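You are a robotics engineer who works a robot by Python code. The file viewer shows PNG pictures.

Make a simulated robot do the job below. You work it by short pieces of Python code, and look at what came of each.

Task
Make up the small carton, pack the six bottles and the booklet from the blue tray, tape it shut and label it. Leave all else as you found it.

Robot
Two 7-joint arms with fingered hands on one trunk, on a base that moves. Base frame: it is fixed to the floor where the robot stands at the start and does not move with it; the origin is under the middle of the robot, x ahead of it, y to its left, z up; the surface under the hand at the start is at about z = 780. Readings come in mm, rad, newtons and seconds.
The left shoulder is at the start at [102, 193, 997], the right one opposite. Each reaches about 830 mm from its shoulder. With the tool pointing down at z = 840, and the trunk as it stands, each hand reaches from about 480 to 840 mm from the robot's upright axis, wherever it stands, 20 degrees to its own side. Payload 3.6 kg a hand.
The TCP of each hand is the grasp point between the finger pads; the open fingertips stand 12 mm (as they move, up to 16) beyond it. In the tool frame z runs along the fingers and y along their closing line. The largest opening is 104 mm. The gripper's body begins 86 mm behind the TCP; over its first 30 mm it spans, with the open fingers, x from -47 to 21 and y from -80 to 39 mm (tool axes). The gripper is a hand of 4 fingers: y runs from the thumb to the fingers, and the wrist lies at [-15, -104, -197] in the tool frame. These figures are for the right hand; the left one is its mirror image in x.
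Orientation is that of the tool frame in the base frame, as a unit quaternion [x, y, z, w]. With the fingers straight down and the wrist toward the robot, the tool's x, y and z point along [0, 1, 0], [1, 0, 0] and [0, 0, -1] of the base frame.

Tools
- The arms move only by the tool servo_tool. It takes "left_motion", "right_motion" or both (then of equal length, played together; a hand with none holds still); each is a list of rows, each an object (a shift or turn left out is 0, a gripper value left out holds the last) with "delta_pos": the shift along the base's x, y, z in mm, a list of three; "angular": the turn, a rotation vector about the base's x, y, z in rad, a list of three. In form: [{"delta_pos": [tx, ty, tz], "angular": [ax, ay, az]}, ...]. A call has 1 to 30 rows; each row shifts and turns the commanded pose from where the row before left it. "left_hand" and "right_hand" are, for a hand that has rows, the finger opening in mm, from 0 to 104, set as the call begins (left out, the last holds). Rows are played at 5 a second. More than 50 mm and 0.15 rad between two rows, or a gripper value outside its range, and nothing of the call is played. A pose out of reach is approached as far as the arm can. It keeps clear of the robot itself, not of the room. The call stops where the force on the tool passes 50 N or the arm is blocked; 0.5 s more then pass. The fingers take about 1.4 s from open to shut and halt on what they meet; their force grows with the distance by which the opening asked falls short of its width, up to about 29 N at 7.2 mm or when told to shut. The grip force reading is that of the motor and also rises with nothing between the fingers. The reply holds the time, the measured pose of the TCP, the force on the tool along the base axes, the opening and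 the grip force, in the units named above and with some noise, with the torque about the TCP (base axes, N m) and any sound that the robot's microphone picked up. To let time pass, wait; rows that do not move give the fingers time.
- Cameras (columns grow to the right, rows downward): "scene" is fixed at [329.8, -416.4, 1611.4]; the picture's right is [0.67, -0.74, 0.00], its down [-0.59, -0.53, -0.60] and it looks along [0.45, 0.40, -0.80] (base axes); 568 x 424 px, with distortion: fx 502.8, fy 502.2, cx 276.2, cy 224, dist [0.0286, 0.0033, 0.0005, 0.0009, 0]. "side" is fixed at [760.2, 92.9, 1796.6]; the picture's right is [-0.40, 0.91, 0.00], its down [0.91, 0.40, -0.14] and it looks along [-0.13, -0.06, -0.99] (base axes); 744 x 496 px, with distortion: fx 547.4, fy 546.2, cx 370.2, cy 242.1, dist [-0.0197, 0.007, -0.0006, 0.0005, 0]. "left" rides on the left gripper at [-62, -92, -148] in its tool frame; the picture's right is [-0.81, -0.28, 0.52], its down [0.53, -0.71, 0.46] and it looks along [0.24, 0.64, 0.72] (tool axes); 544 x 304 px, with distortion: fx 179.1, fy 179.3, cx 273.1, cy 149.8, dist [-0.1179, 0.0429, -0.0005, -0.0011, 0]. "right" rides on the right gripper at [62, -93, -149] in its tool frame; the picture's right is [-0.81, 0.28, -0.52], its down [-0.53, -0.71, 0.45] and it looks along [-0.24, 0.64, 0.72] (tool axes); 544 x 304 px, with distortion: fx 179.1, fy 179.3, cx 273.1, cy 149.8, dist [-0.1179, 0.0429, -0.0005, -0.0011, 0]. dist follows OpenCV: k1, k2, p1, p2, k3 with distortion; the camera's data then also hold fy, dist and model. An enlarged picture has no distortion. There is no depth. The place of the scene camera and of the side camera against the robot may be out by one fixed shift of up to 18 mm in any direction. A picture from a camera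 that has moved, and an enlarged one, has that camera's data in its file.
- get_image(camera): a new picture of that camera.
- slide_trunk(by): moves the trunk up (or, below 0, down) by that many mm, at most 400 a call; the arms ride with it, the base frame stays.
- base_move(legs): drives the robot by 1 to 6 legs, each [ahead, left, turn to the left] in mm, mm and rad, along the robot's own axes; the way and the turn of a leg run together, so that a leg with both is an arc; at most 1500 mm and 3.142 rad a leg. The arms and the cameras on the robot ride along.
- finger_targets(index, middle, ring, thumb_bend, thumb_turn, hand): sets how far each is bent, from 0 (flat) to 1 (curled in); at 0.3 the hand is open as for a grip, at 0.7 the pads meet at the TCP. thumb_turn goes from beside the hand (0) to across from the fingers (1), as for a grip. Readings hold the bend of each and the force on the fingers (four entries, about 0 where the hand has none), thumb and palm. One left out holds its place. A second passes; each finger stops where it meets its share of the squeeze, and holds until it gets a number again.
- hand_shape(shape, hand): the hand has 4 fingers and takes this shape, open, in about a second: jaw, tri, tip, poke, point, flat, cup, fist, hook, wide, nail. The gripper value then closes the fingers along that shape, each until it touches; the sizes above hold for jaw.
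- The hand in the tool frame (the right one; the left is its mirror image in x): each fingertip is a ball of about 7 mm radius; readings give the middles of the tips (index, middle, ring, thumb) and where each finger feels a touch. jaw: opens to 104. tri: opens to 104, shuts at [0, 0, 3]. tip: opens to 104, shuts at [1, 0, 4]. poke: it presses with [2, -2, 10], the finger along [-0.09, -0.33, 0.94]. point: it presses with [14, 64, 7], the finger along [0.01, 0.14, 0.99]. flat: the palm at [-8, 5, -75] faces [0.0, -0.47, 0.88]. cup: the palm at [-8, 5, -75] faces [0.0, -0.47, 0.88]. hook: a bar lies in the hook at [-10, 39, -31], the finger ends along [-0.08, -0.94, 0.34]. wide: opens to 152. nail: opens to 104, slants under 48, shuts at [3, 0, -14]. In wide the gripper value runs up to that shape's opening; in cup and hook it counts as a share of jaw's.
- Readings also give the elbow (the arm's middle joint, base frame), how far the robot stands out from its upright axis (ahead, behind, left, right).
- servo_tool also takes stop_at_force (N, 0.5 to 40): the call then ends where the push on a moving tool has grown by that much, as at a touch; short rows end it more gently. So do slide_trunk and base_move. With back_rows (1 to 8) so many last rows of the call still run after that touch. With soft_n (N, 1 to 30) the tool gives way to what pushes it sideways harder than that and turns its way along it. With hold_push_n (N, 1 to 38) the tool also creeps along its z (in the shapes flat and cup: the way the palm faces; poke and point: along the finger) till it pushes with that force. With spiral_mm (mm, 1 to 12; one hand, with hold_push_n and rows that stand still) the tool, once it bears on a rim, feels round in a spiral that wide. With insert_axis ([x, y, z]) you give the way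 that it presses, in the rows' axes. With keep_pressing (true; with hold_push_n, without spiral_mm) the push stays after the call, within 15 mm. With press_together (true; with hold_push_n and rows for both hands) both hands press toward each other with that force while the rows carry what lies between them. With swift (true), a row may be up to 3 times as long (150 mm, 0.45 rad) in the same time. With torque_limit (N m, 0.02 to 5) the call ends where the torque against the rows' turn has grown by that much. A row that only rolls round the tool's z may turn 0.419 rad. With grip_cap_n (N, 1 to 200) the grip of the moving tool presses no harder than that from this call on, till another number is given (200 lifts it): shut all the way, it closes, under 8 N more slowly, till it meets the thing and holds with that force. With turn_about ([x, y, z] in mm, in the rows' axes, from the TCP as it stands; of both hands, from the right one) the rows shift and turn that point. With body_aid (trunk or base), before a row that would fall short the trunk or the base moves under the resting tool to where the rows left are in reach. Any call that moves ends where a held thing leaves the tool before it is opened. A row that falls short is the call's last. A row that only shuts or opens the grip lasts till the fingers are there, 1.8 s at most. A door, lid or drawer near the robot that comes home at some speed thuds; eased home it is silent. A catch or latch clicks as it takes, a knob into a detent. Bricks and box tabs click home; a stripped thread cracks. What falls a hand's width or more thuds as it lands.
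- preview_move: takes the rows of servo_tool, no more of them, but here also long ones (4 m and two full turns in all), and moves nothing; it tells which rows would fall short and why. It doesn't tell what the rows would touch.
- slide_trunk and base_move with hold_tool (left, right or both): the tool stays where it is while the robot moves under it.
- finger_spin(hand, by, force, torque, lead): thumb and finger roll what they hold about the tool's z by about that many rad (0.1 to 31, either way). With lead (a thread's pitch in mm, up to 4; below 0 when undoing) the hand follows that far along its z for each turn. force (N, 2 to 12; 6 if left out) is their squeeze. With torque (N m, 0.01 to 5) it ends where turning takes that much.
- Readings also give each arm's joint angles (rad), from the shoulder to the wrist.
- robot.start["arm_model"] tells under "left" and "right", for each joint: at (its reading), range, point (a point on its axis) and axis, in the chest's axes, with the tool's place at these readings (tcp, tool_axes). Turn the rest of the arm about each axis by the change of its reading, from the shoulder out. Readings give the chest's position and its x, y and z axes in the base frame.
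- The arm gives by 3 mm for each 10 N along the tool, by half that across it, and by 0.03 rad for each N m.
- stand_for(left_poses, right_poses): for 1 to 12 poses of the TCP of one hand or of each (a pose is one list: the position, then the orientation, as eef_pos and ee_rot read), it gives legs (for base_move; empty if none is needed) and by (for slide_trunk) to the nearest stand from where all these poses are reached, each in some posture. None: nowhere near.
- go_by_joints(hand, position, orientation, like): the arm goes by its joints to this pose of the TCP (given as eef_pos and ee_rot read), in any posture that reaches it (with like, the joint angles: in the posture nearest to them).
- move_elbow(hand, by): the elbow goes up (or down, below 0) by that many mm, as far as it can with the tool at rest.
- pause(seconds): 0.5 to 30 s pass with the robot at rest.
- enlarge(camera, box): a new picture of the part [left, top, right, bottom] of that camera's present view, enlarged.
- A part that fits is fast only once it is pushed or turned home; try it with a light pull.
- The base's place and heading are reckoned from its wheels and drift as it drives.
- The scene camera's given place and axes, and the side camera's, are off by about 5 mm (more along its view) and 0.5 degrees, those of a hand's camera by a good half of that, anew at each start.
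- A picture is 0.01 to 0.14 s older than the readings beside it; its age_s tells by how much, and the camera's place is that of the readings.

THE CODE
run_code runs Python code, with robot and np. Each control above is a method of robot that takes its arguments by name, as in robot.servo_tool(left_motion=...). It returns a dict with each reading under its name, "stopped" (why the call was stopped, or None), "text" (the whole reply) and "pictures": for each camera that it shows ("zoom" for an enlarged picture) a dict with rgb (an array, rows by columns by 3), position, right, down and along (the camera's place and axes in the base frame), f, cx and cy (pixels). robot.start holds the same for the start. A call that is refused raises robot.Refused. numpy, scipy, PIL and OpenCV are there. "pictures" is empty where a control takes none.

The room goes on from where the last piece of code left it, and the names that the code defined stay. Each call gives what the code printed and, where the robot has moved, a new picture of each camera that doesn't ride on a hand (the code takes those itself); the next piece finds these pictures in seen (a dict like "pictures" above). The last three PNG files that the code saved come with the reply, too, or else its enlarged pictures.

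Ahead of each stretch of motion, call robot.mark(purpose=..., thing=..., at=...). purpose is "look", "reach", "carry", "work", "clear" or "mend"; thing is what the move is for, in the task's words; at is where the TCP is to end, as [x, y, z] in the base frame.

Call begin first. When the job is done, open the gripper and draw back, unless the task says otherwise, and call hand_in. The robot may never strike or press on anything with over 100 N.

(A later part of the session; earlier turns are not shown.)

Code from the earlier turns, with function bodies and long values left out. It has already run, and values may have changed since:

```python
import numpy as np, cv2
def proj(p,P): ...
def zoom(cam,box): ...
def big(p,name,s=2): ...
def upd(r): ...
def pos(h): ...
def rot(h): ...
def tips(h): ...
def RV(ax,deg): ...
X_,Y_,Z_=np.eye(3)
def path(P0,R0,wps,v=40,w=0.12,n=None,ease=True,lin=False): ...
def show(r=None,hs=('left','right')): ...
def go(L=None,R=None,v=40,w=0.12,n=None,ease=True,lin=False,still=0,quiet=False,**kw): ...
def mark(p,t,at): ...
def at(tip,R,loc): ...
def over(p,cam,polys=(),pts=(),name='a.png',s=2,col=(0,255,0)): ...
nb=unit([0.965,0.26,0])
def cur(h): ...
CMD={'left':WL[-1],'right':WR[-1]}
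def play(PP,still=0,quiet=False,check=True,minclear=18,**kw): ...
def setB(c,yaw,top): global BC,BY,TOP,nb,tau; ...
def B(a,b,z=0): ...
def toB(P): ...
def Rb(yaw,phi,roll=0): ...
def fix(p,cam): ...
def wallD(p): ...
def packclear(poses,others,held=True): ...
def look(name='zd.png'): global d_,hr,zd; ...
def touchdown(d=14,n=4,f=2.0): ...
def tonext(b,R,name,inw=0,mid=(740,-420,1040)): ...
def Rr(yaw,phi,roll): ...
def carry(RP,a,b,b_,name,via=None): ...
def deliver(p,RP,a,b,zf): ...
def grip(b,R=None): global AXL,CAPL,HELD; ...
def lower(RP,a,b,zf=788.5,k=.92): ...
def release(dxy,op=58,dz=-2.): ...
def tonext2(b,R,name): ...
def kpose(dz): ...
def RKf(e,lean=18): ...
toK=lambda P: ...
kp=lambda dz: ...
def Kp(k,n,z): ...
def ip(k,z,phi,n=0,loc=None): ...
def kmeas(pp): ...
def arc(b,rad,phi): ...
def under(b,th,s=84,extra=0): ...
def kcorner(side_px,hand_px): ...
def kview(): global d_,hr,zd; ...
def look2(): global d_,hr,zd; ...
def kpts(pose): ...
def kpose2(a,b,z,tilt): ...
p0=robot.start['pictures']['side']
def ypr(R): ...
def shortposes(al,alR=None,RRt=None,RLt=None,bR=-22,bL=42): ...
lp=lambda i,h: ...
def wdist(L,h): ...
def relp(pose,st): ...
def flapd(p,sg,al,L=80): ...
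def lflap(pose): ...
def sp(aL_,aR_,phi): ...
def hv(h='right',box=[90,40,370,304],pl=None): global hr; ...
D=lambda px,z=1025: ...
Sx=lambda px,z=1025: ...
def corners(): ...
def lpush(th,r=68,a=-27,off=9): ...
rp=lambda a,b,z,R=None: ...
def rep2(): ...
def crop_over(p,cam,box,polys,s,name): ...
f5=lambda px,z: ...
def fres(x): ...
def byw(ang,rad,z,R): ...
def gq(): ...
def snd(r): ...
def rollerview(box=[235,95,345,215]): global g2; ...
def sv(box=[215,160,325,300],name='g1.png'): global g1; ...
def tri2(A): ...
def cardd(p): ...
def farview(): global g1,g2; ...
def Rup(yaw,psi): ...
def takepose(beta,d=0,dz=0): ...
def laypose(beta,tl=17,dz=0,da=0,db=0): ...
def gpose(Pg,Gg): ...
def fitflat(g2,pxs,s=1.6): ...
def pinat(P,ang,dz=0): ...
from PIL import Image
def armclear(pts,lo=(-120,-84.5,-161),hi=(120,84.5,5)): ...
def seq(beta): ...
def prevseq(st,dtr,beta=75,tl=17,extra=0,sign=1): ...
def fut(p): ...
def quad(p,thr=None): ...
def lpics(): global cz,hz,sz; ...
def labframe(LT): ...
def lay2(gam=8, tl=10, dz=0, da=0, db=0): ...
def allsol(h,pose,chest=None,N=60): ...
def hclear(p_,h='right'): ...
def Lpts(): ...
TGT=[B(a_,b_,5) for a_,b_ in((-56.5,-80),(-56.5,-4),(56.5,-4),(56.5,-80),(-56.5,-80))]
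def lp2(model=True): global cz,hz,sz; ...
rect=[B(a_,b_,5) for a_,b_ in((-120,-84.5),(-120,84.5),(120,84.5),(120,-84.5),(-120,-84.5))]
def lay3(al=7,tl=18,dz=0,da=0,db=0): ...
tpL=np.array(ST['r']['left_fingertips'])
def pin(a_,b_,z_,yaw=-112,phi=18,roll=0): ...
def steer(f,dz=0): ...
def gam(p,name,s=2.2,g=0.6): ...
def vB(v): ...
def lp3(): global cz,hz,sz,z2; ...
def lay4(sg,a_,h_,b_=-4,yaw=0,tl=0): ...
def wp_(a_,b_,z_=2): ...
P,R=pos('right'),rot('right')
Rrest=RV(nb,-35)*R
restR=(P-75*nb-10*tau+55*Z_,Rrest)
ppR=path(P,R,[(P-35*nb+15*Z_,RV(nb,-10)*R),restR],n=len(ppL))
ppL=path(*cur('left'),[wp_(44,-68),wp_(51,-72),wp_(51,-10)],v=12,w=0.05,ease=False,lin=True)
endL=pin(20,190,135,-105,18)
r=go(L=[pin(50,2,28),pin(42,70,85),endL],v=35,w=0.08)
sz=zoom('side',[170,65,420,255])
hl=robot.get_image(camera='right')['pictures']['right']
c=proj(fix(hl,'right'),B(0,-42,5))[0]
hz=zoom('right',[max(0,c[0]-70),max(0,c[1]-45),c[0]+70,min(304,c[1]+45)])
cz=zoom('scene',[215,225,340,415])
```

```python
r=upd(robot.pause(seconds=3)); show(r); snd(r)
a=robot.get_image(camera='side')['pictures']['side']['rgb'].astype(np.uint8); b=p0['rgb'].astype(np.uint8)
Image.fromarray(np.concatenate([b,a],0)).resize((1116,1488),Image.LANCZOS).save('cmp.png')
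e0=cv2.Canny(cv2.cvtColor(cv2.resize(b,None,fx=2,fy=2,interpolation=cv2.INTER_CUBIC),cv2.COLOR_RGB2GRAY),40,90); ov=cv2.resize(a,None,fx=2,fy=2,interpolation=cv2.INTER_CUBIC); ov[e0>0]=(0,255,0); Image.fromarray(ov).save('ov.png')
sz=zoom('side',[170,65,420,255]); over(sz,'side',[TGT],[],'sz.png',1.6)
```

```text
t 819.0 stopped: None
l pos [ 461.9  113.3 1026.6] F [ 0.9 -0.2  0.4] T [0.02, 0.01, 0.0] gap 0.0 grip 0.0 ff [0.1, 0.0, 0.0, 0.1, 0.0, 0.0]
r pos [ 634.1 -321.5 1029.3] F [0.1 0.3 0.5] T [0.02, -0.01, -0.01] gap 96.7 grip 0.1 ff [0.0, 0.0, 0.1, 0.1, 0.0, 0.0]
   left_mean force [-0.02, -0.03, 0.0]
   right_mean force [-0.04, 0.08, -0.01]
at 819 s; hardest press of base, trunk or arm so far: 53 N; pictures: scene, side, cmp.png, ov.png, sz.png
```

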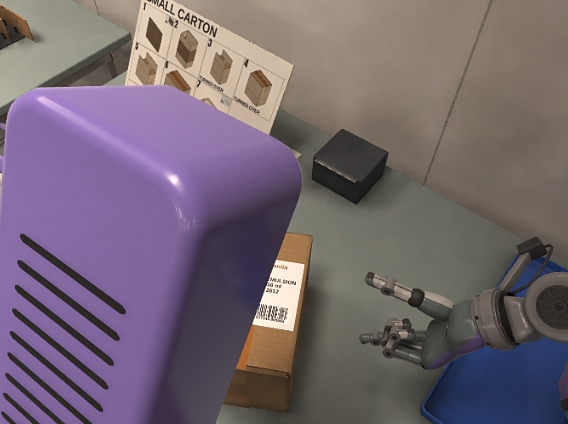

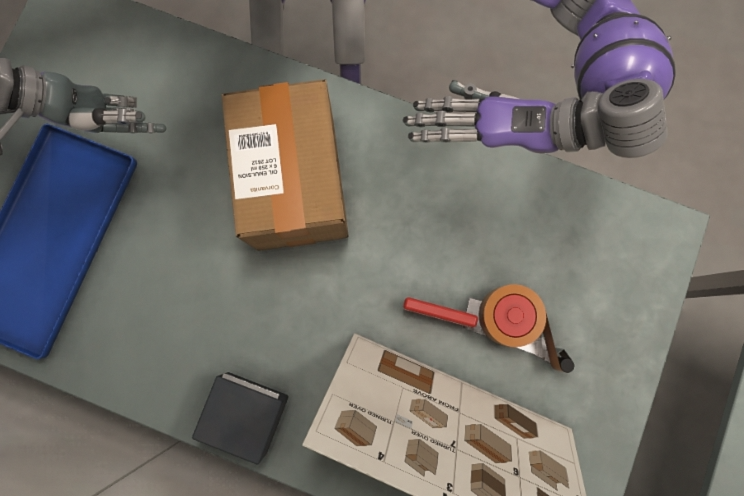

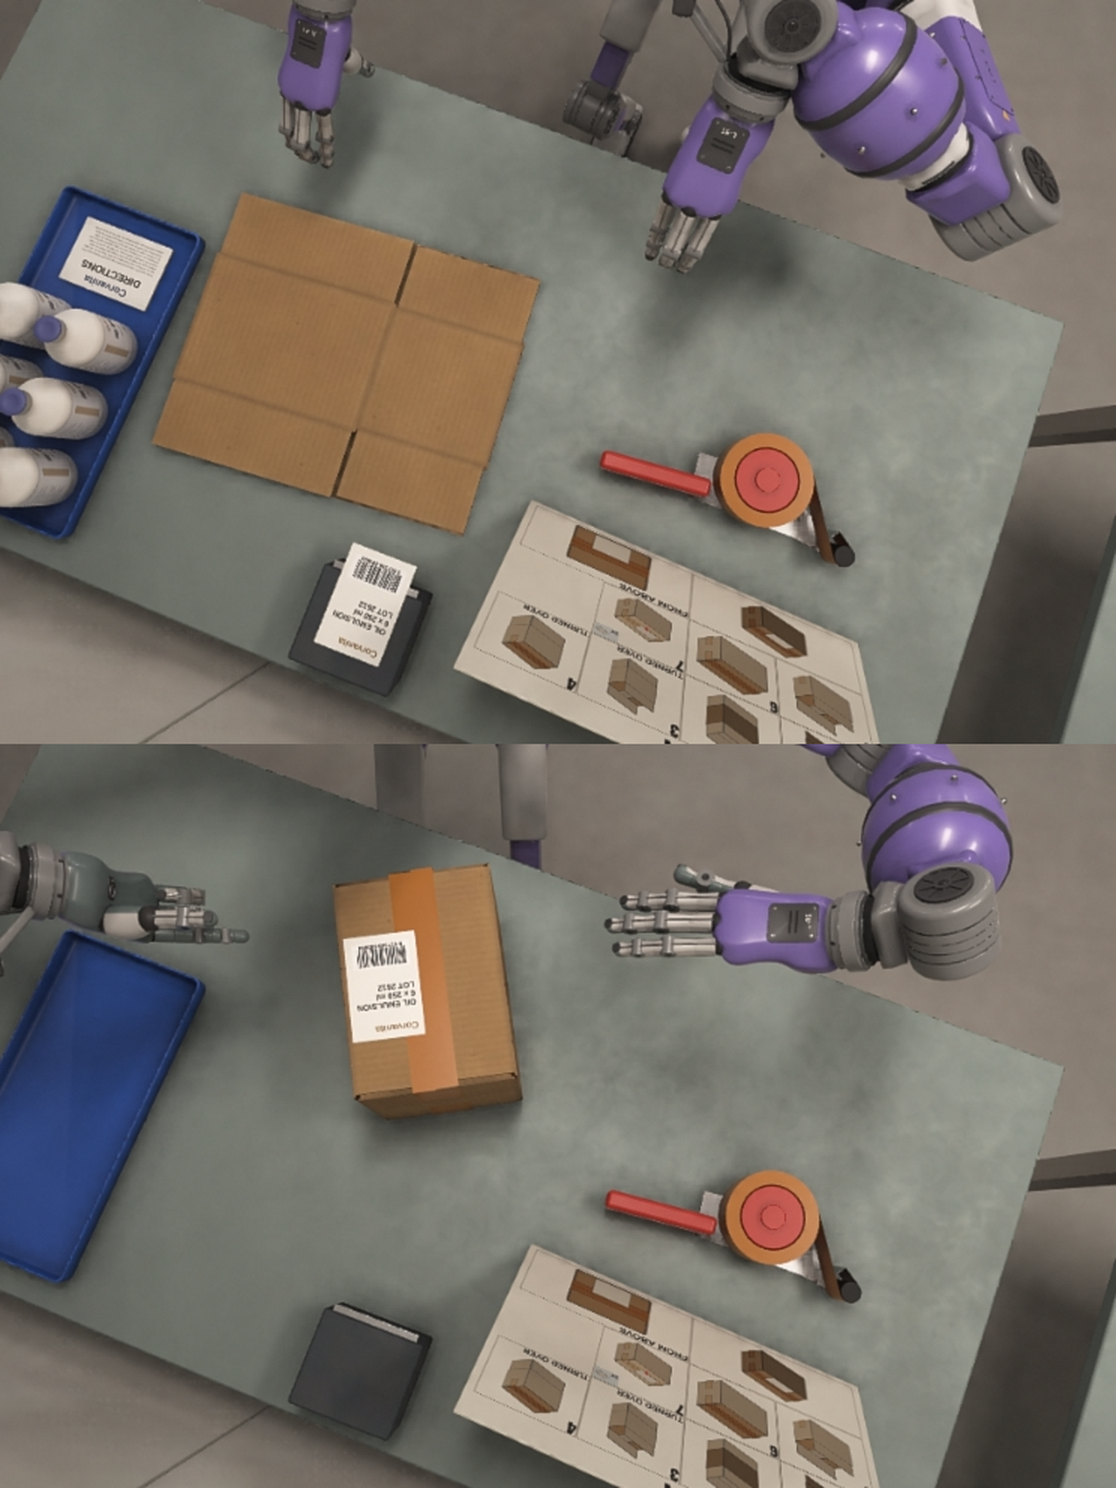

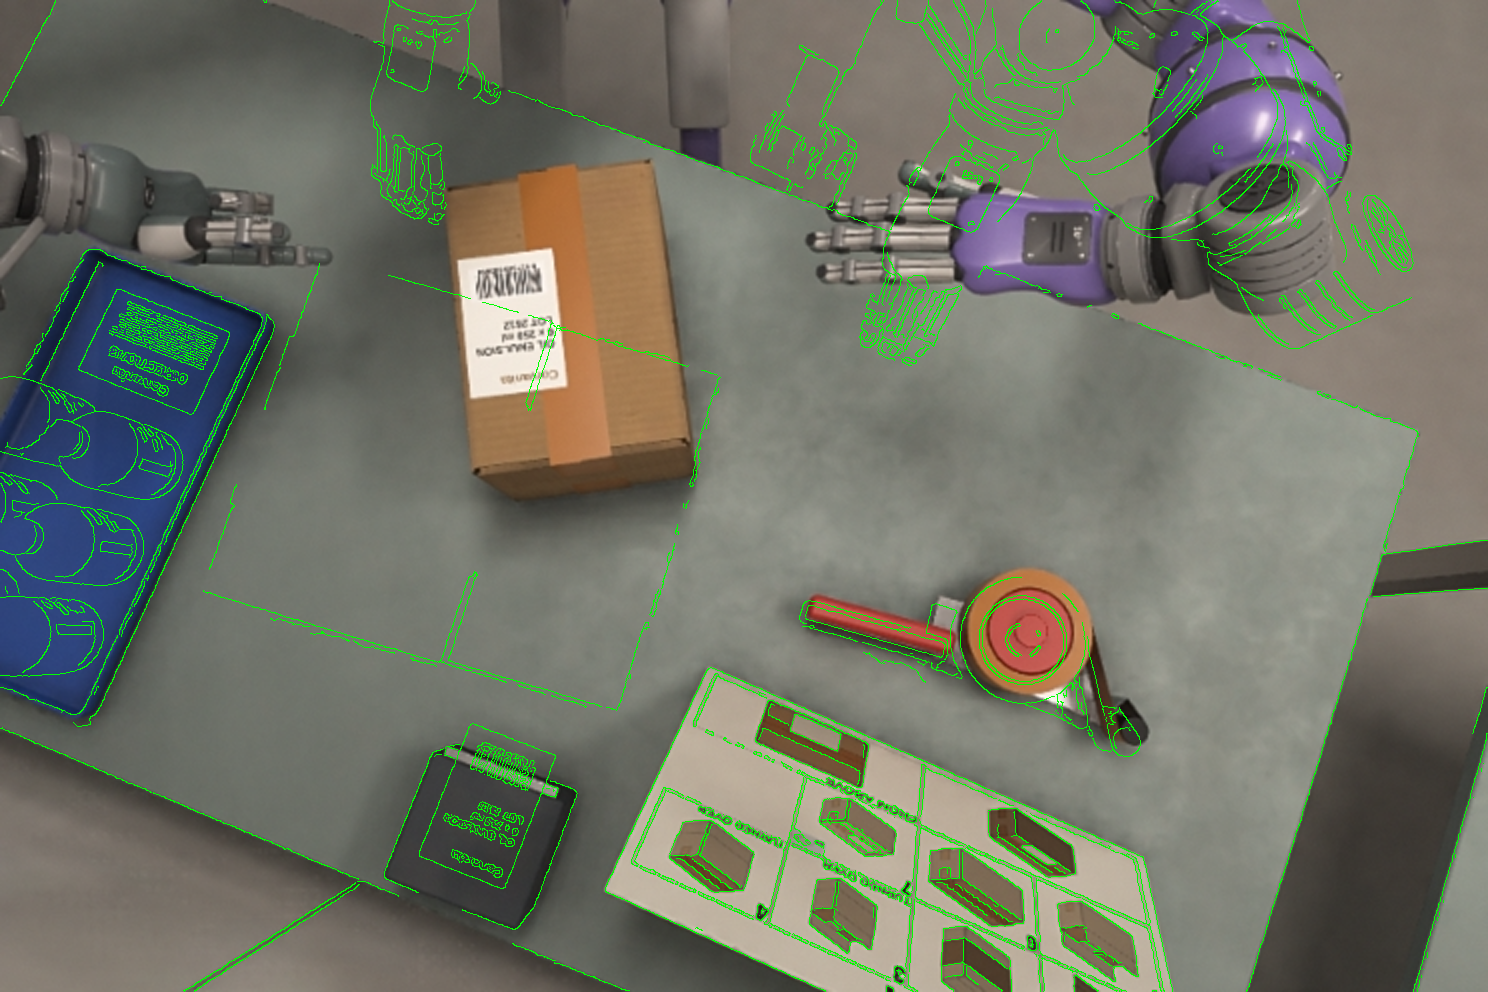

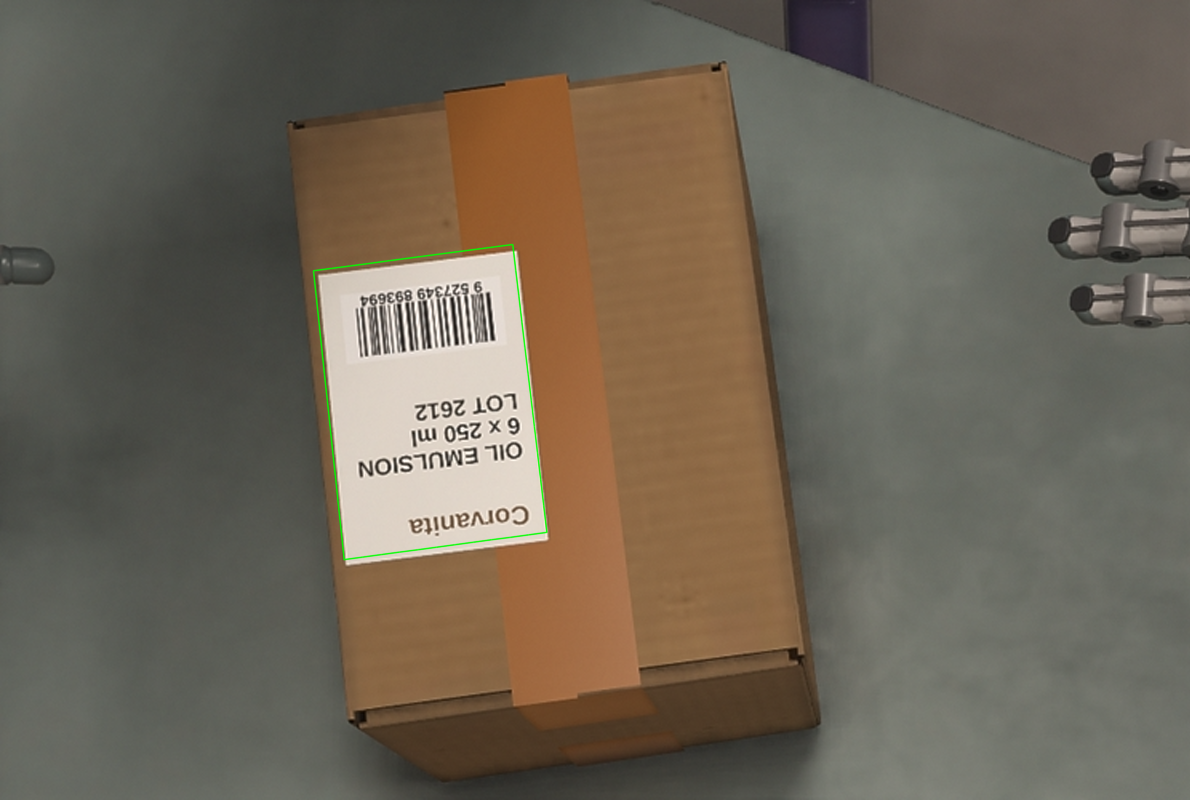

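```python
mark('clear','small carton',pos('left'))
r=upd(robot.hand_shape(shape='jaw',hand='left')); show(r); snd(r)
```

```text
t 819.9 stopped: None
l pos [ 461.9  113.3 1026.6] F [-0.1  0.8 -0.5] T [-0.01, 0.0, -0.01] gap 99.8 grip 0.1 ff [0.0, 0.0, 0.0, 0.0, 0.0, 0.1]
r pos [ 634.1 -321.5 1029.3] F [-0.8  0.   0. ] T [-0.02, 0.02, 0.03] gap 96.7 grip 0.1 ff [0.0, 0.0, 0.0, 0.0, 0.0, 0.1]
at 820 s; hardest press of base, trunk or arm so far: 53 N; pictures: scene, side
```

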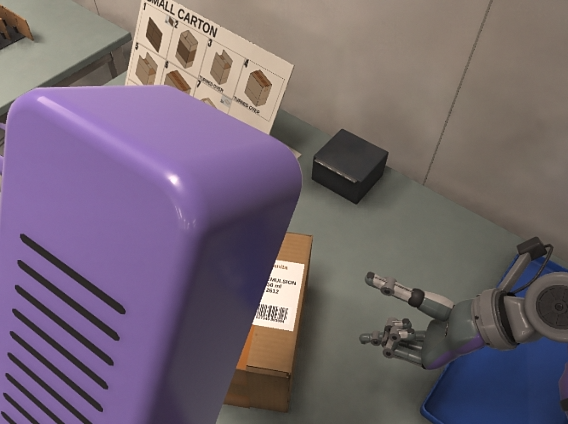

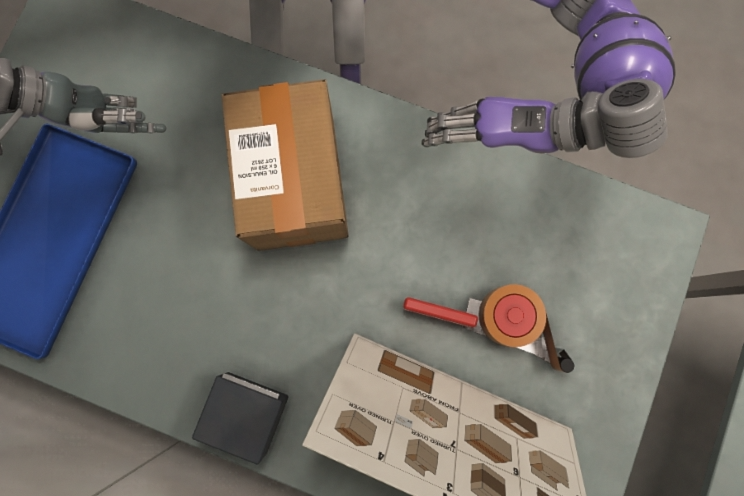

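Request:
hand_in()

```text
Handed in.
```

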